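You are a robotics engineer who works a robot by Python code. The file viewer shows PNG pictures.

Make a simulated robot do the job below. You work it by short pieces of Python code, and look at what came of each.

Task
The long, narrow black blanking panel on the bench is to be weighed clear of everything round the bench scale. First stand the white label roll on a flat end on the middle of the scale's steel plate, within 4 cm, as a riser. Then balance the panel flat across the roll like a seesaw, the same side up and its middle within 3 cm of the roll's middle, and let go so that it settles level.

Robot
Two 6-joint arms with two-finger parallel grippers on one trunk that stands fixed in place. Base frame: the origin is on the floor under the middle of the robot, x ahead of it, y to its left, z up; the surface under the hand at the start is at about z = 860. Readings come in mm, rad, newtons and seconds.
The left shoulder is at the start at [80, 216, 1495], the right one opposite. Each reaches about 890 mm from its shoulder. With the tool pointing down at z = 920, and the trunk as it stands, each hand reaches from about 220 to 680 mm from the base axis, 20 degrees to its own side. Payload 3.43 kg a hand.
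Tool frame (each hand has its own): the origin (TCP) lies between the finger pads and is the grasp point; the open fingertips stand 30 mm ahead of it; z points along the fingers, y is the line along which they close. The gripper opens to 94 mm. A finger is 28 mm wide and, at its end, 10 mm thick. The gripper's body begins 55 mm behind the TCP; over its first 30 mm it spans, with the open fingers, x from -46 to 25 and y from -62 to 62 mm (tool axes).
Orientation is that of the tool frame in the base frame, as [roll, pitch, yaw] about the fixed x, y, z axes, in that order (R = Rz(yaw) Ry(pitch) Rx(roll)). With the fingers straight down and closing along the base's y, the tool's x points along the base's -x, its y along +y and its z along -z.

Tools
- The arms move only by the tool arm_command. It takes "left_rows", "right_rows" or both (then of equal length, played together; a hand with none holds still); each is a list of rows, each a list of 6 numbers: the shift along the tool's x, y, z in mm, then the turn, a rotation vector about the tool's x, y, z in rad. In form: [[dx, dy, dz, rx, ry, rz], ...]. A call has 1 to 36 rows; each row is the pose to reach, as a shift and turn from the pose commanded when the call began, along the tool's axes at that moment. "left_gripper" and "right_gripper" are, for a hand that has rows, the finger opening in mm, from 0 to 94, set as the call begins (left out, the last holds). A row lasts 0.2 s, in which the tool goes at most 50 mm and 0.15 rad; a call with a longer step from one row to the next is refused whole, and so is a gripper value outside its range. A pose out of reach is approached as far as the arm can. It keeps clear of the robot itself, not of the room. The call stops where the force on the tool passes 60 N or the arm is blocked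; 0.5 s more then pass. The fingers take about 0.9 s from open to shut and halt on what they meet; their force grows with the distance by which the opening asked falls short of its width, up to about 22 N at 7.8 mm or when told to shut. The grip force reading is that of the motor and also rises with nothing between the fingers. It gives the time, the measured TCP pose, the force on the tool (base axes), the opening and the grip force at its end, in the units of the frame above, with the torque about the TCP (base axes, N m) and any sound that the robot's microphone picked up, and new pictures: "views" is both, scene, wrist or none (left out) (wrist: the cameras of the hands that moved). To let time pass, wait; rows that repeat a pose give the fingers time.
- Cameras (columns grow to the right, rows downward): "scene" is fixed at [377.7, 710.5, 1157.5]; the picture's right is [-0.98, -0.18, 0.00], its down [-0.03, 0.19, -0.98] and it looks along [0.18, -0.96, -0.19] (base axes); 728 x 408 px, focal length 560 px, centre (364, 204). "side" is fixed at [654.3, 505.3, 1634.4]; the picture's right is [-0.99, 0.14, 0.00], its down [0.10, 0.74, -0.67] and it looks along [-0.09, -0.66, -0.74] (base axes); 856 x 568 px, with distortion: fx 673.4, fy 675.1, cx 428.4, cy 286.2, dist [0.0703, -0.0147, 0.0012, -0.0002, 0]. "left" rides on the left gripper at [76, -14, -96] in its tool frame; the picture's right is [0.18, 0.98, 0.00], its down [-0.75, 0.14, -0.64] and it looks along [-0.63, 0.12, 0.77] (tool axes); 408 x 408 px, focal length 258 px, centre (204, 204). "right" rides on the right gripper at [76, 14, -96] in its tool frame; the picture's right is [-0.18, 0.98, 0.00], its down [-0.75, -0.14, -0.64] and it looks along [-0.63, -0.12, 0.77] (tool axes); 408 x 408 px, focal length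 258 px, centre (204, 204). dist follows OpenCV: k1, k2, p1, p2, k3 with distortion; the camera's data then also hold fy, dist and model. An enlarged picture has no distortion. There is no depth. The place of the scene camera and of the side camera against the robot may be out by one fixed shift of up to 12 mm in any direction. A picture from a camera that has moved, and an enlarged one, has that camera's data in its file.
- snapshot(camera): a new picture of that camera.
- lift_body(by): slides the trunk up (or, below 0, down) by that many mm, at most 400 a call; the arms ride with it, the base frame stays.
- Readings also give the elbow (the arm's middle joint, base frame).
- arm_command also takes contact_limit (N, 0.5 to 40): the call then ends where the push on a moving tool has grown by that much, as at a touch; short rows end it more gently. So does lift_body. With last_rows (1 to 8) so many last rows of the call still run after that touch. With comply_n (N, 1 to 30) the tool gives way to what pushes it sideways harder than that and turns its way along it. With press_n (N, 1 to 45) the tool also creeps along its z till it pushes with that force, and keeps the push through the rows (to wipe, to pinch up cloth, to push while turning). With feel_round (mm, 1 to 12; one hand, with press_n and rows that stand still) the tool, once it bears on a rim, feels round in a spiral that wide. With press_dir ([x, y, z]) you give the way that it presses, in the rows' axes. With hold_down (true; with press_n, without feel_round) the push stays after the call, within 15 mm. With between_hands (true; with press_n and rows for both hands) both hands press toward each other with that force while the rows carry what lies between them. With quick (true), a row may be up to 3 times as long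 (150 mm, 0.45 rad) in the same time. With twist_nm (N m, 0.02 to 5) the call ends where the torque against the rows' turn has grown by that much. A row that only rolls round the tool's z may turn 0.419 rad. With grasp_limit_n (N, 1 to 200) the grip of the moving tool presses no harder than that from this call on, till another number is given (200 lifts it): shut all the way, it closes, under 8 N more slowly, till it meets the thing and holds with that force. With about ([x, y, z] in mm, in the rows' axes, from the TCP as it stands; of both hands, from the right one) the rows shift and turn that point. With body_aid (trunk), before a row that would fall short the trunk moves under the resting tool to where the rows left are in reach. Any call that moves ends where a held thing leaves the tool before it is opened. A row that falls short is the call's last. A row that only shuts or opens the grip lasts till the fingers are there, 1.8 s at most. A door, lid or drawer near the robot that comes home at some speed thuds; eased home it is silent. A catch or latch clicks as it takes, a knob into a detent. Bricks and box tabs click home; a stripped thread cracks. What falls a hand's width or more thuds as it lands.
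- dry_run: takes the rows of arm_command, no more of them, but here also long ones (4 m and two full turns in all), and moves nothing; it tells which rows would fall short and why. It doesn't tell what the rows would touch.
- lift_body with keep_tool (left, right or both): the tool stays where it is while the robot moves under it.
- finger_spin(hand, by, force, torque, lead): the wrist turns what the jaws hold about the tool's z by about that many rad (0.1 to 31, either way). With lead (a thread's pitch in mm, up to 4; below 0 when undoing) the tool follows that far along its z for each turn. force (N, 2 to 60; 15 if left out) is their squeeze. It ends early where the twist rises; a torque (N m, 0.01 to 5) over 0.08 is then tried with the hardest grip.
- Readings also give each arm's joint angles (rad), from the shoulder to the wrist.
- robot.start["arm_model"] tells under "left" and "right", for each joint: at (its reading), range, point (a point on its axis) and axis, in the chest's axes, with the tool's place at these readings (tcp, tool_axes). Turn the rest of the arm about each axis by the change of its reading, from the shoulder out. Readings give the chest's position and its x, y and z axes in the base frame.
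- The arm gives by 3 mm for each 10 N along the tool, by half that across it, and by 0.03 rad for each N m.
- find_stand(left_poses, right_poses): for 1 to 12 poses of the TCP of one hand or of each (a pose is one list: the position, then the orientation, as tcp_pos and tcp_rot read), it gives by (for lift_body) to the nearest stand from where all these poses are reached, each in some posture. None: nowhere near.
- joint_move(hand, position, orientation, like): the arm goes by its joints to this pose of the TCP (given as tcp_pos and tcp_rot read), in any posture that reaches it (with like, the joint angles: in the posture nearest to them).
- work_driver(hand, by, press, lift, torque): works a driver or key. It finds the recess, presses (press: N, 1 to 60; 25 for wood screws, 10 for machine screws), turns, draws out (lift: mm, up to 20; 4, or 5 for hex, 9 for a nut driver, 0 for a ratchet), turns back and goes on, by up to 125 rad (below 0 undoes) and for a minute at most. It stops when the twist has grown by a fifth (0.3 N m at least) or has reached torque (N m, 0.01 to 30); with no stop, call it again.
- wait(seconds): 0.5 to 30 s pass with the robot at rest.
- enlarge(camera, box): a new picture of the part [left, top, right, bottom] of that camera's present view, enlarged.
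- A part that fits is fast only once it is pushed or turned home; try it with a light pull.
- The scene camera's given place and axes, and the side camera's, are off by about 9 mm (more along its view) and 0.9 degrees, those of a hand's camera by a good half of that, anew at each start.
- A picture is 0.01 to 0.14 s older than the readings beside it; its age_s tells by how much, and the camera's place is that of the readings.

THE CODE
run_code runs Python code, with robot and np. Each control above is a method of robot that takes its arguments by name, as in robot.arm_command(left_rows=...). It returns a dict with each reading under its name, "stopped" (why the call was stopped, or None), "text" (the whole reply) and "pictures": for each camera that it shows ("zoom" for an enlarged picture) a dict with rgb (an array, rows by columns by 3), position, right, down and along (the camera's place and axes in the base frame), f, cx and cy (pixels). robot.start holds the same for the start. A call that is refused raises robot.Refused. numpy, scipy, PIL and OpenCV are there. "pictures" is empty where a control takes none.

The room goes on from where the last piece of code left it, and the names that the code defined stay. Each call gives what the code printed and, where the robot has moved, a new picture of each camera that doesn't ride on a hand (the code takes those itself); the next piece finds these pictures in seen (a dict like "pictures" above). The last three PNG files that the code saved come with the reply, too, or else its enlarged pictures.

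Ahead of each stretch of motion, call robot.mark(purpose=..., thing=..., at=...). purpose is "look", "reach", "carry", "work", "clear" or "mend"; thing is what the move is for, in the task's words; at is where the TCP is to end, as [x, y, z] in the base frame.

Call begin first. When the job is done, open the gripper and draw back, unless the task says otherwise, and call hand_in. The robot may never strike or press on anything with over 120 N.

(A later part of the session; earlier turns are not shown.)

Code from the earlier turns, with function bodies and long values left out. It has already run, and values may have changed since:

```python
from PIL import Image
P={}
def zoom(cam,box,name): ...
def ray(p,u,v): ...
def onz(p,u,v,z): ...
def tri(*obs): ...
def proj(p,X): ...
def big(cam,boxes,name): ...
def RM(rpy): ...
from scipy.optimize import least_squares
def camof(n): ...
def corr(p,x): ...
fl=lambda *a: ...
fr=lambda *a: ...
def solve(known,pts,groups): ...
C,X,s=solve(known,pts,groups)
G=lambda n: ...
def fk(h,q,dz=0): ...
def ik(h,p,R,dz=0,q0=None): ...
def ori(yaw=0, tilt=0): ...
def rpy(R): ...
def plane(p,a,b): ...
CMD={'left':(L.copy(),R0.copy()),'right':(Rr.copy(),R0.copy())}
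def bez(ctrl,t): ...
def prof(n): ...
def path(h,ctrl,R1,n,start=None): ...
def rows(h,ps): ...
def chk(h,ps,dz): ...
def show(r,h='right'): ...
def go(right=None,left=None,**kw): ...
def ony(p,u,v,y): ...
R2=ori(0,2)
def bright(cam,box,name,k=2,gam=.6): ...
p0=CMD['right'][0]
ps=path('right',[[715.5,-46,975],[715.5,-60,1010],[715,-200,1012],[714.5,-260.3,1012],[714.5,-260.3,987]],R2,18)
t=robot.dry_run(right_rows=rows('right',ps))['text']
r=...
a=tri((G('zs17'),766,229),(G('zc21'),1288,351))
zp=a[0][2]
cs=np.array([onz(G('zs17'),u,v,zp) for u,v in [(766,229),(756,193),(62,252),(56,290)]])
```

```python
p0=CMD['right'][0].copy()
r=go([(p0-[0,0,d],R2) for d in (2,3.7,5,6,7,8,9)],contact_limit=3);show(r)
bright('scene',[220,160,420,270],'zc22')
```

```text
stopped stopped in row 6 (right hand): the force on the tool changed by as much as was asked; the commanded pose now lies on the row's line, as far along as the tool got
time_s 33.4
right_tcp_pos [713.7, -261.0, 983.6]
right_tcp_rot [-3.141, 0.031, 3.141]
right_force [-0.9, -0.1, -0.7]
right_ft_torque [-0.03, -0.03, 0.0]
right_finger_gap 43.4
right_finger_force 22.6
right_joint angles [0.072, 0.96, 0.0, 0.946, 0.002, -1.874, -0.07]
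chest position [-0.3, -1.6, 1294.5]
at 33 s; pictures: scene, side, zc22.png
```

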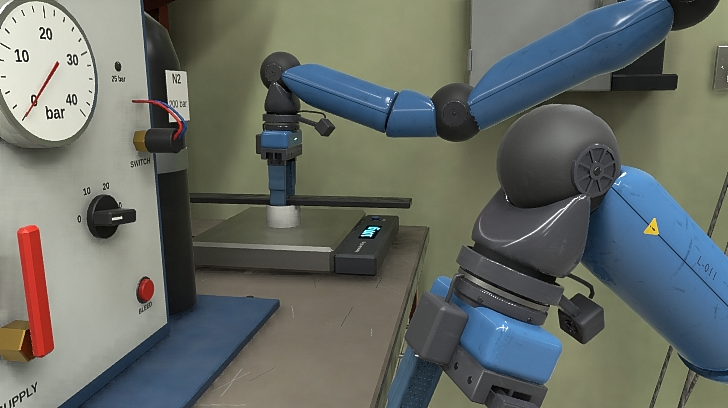

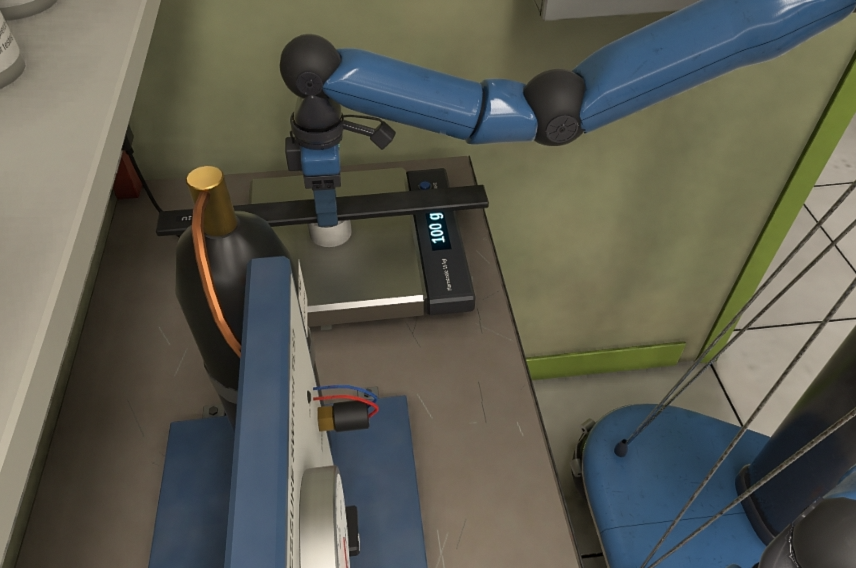

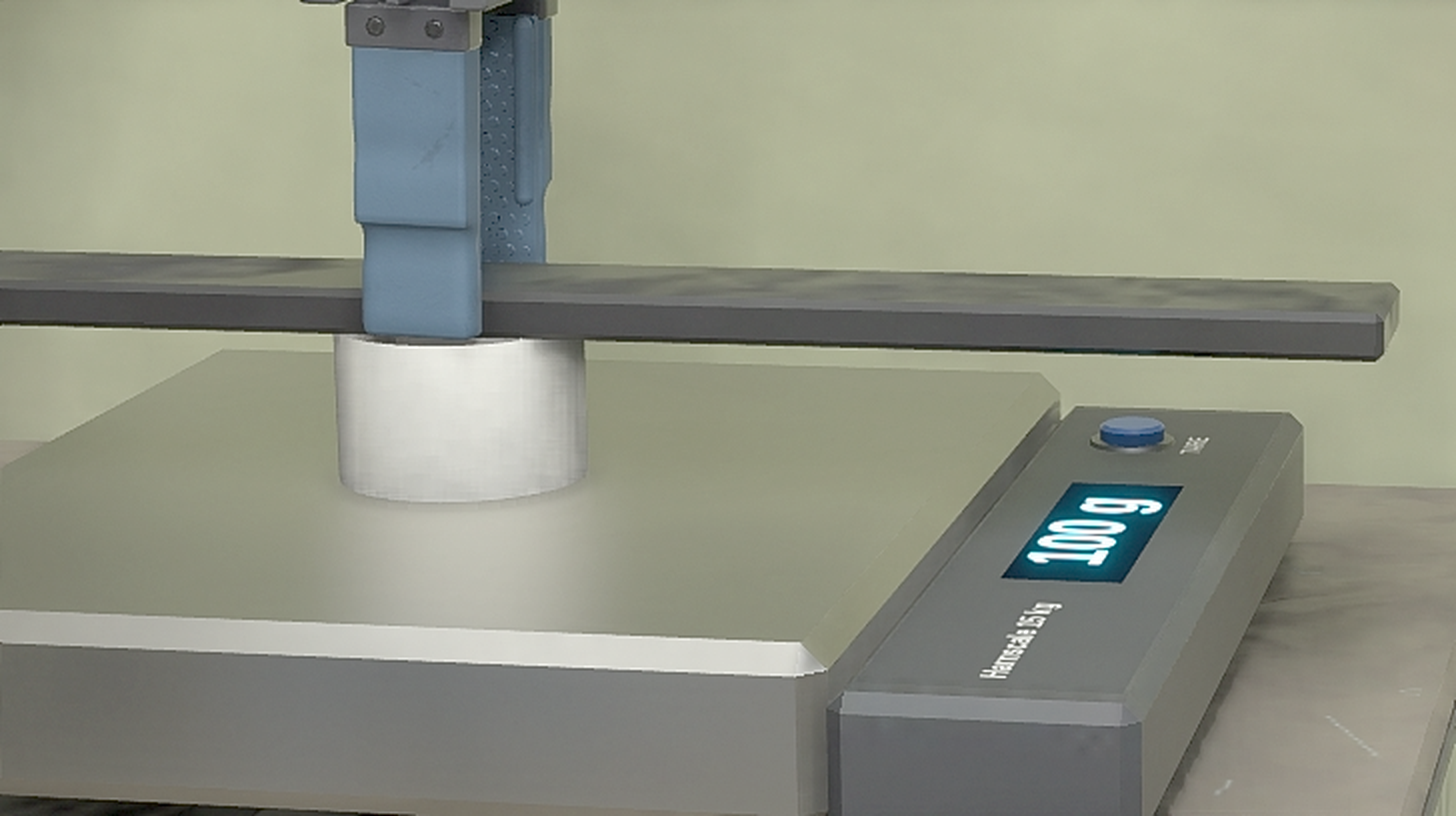

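```python
e=ony(G('zc22'),520,338,-240.5);print('panel bottom',e, 'end',ony(G('zc22'),1377,361,-240.5),ony(G('zc22'),2,325,-240.5))
if e[2]<950.3:
    robot.mark(purpose='clear',thing='black blanking panel',at=[665,-260,1070])
    r=go([CMD['right']],right_gripper=80);show(r)
    bright('scene',[220,160,420,270],'zc23')
    R3=ori(0,27)
    ps=path('right',[[713,-261,1030],[700,-261,1055],[665,-260,1070]],R3,9)
    chk('right',ps,-200.5)
    print(robot.dry_run(right_rows=rows('right',ps))['text'])
```

```text
panel bottom [ 693.32 -240.5   948.9 ] end [ 477.88 -240.5   949.3 ] [ 831.92 -240.5   948.4 ]
stopped None
time_s 34.3
right_tcp_pos [715.1, -261.3, 981.3]
right_tcp_rot [3.142, 0.03, 3.141]
right_force [-0.2, -0.2, 0.0]
right_ft_torque [-0.01, 0.01, -0.01]
right_finger_gap 80.4
right_finger_force 0.1
right_joint angles [0.072, 0.956, 0.0, 0.949, 0.002, -1.876, -0.07]
chest position [-0.5, -1.5, 1294.6]
[ 714. -261.  988.] [ 0.07  0.94  0.    1.    0.   -1.89 -0.07] 0.0 elbow [ 395. -239. 1112.]
[ 713. -261.  997.] [ 0.07  0.92  0.    1.08  0.01 -1.9  -0.07] 0.0 elbow [ 390. -239. 1105.]
[ 711. -261. 1013.] [ 0.07  0.89  0.    1.18  0.01 -1.92 -0.07] 0.0 elbow [ 384. -239. 1095.]
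[ 707. -261. 1028.] [ 0.08  0.85  0.    1.3   0.02 -1.93 -0.07] 0.0 elbow [ 377. -239. 1085.]
[ 700. -261. 1042.] [ 0.08  0.82  0.    1.41  0.02 -1.94 -0.07] 0.0 elbow [ 369. -239. 1074.]
[ 690. -261. 1055.] [ 0.08  0.77  0.    1.53  0.03 -1.95 -0.07] 0.0 elbow [ 359. -239. 1062.]
[ 677. -260. 1064.] [ 0.09  0.73  0.    1.65  0.04 -1.96 -0.06] 0.0 elbow [ 348. -239. 1049.]
[ 669. -260. 1068.] [ 0.09  0.7   0.    1.72  0.04 -1.96 -0.06] 0.0 elbow [ 340. -239. 1040.]
[ 665. -260. 1070.] [ 0.09  0.68  0.    1.74  0.04 -1.96 -0.06] 0.0 elbow [ 337. -239. 1037.]
every row is in reach
at 34 s; pictures: scene, side, zc23.png
```

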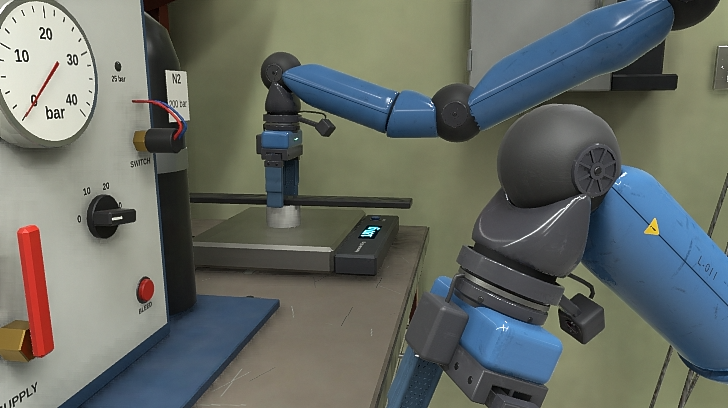

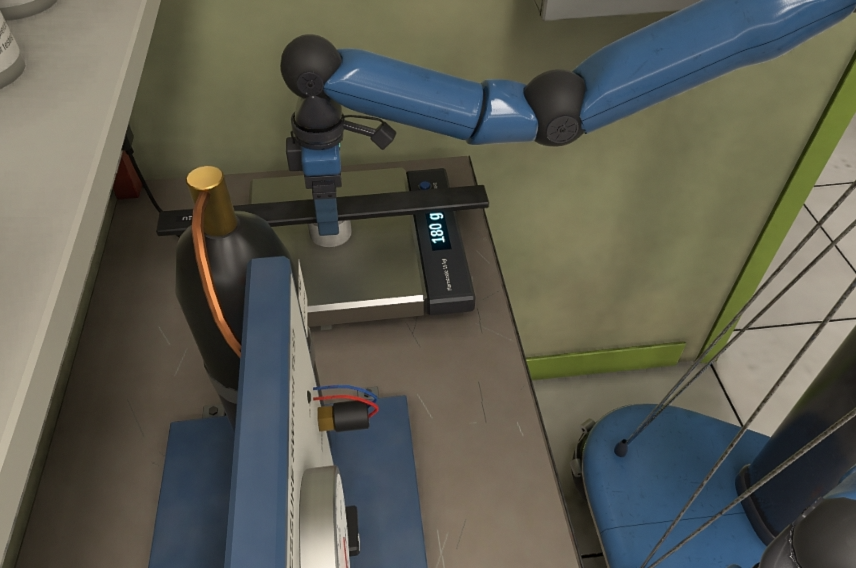

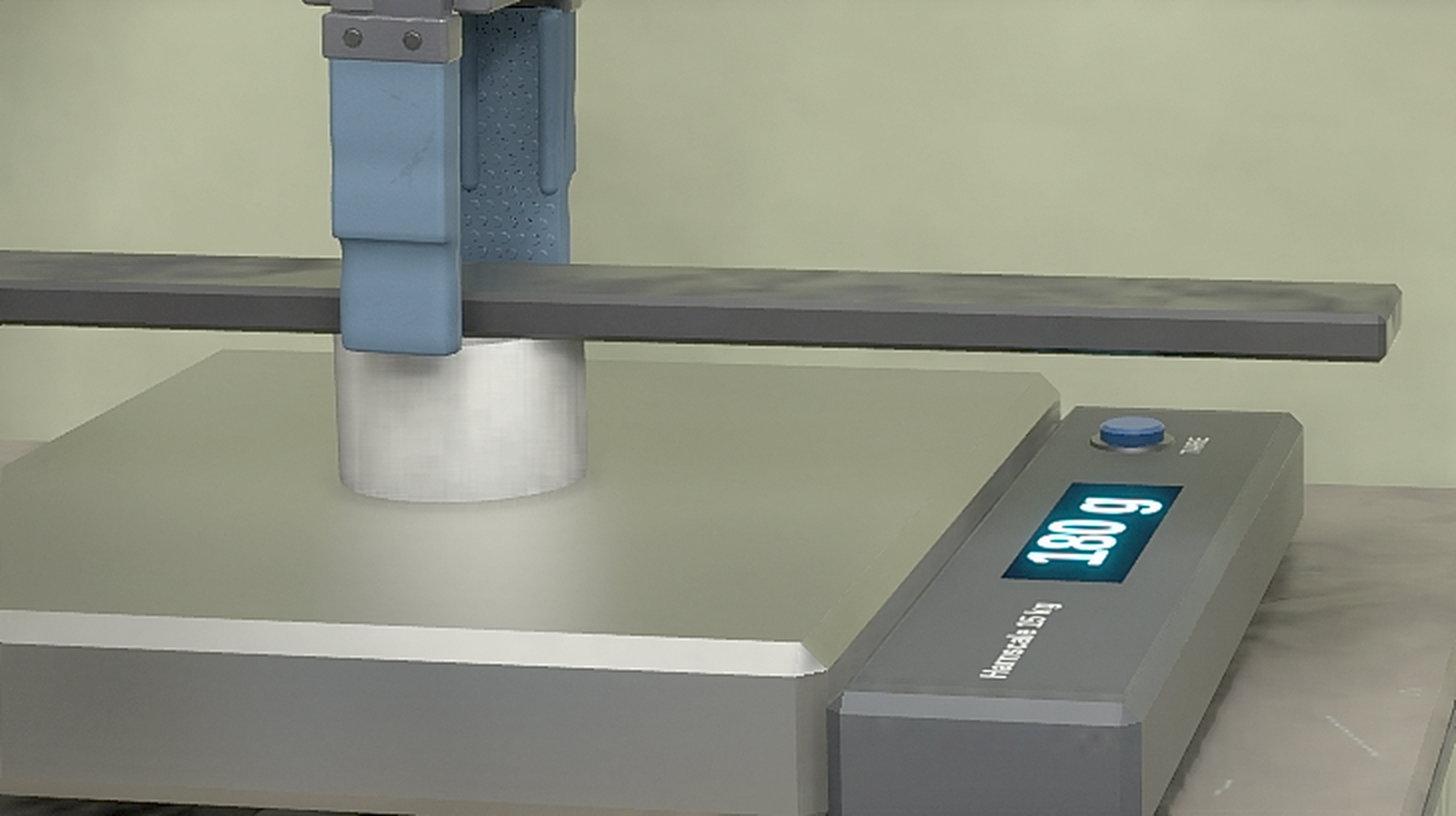

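```python
r=go(ps,right_gripper=94,views='wrist');show(r)
P['zr15']=r['pictures']['right'];Image.fromarray(P['zr15']['rgb']).resize((816,816),Image.LANCZOS).save('hand.png')
bright('scene',[180,140,440,280],'zc24');bright('side',[130,120,530,330],'zs19')
```

```text
stopped None
time_s 36.5
right_tcp_pos [667.4, -258.9, 1067.8]
right_tcp_rot [3.137, 0.476, 3.139]
right_force [0.2, 0.2, -0.5]
right_ft_torque [0.02, -0.02, 0.03]
right_finger_gap 94.1
right_finger_force 0.1
right_joint angles [0.091, 0.681, 0.0, 1.737, 0.047, -1.946, -0.063]
chest position [-0.5, -1.4, 1294.5]
at 37 s; pictures: scene, side, hand.png, zc24.png, zs19.png
```

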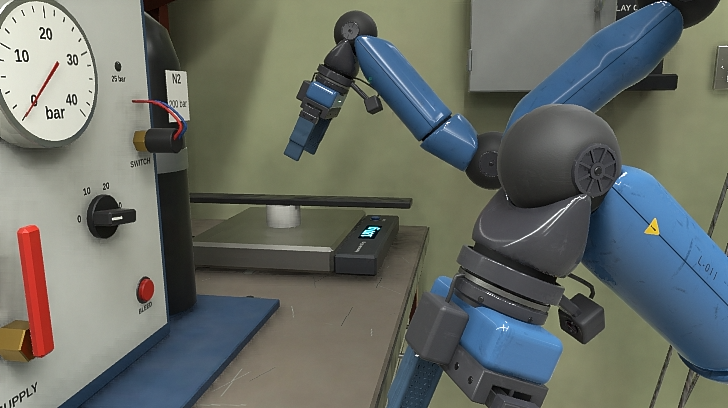

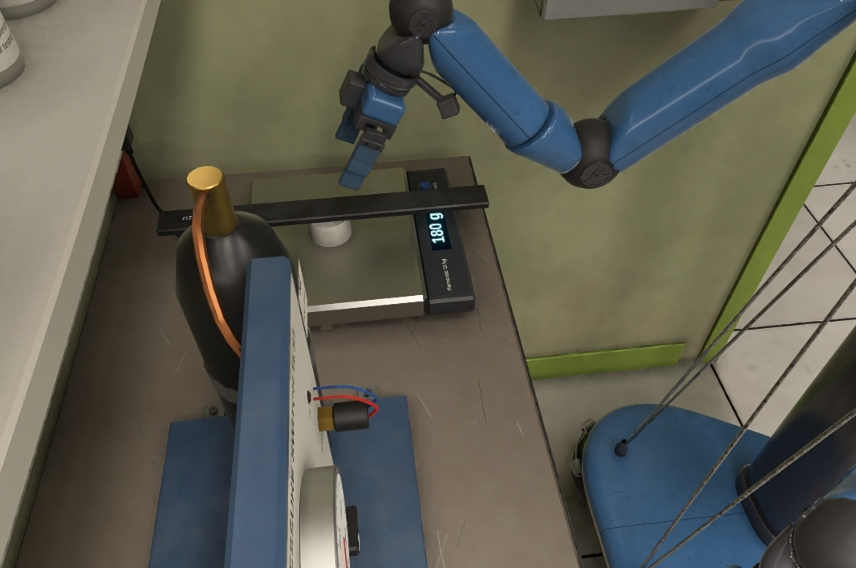

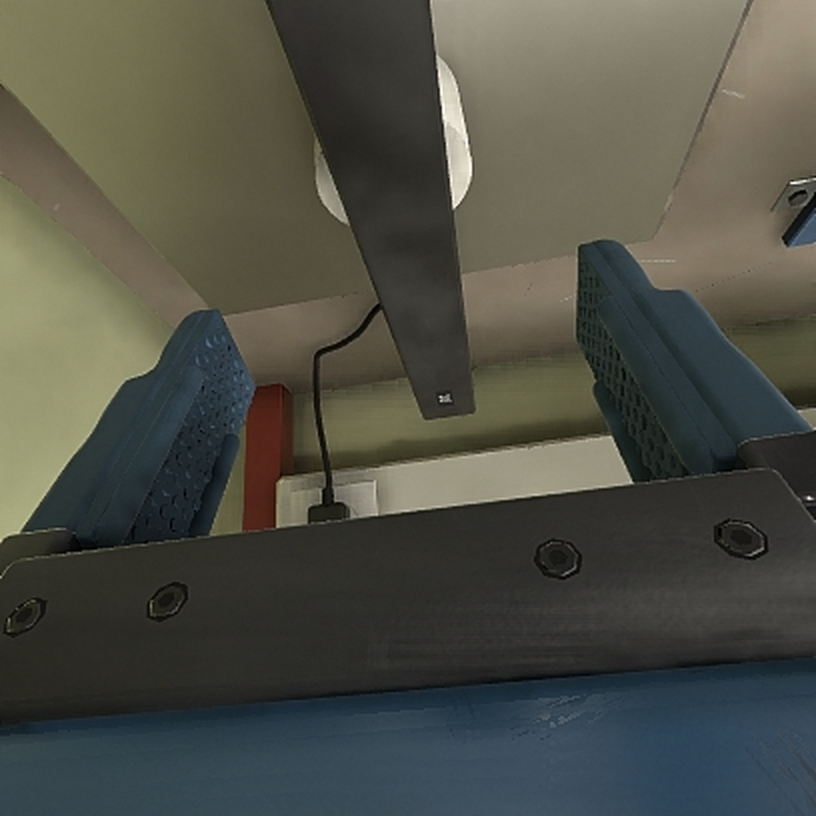

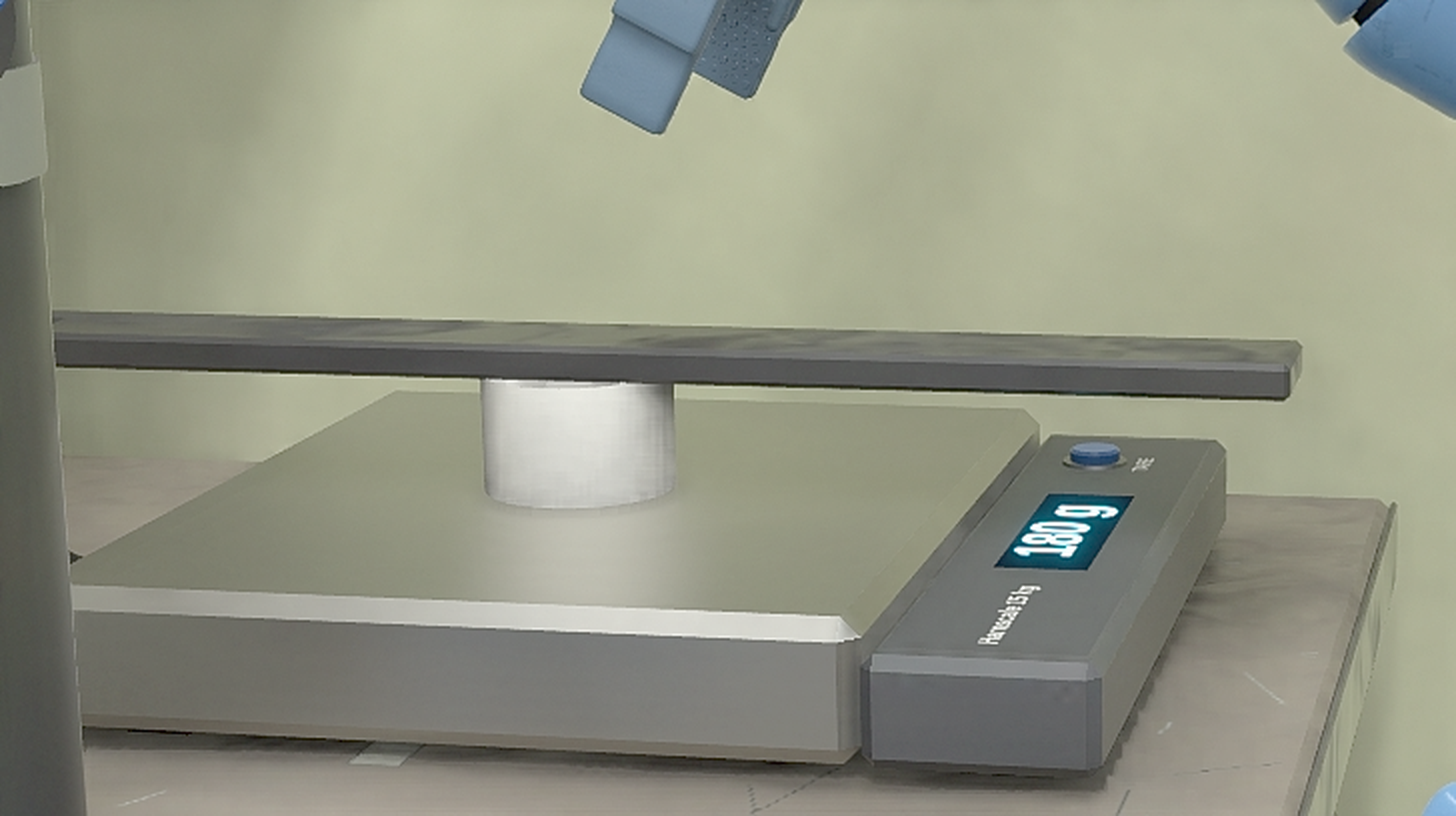

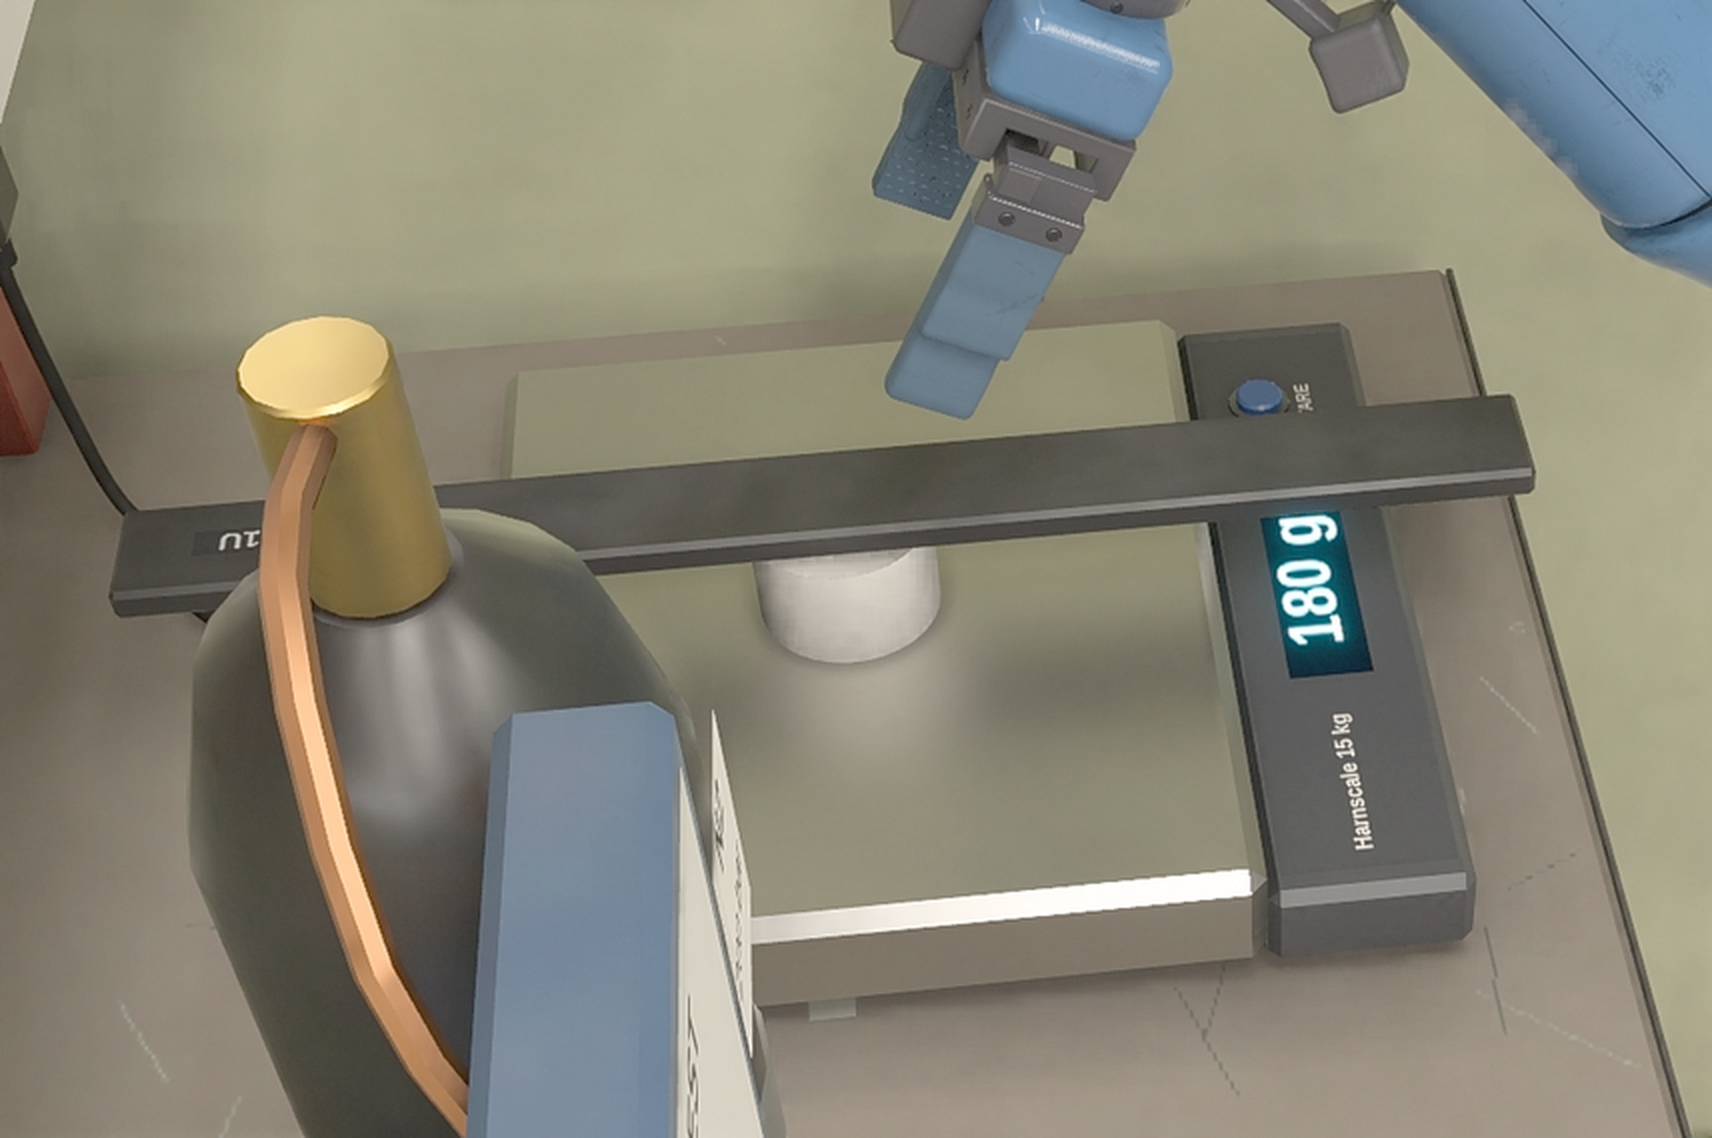

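```python
a=tri((G('zs19'),1529,465),(G('zc24'),1285,364));b=tri((G('zs19'),112,590),(G('zr15'),474/2,413/2));print('ends',a,b)
cs=np.array([onz(G('zs19'),u,v,960.3) for u,v in [(1529,465),(1509,395),(127,513),(112,590)]]);pm=cs.mean(0)
E=np.array([onz(G('zs19'),u,v,908.7)[:2] for u,v in [(765,625),(800,656),(845,663),(900,649),(938,610)]])
c=least_squares(lambda c:np.linalg.norm(E-c,axis=1)-32,[716,-260]).x
plate=(X['p1']+X['p3'])[:2]/2
print('panel',pm,'roll',c,'plate',plate,'offsets',np.linalg.norm(pm[:2]-c),np.linalg.norm(c-plate))
```

```text
ends (array([ 477.5, -241.8,  960.5]), [np.float64(0.0), np.float64(0.0)]) (array([ 955.6, -240.9,  959.7]), [np.float64(1.2), np.float64(1.2)])
panel [ 716.84 -260.91  960.3 ] roll [ 716.49 -259.95] plate [ 715.38 -259.28] offsets 1.0178032448678955 1.2969821279358298
at 37 s; pictures: none, as the robot has not moved
```

Request:
hand_in()

```text
Handed in.
```

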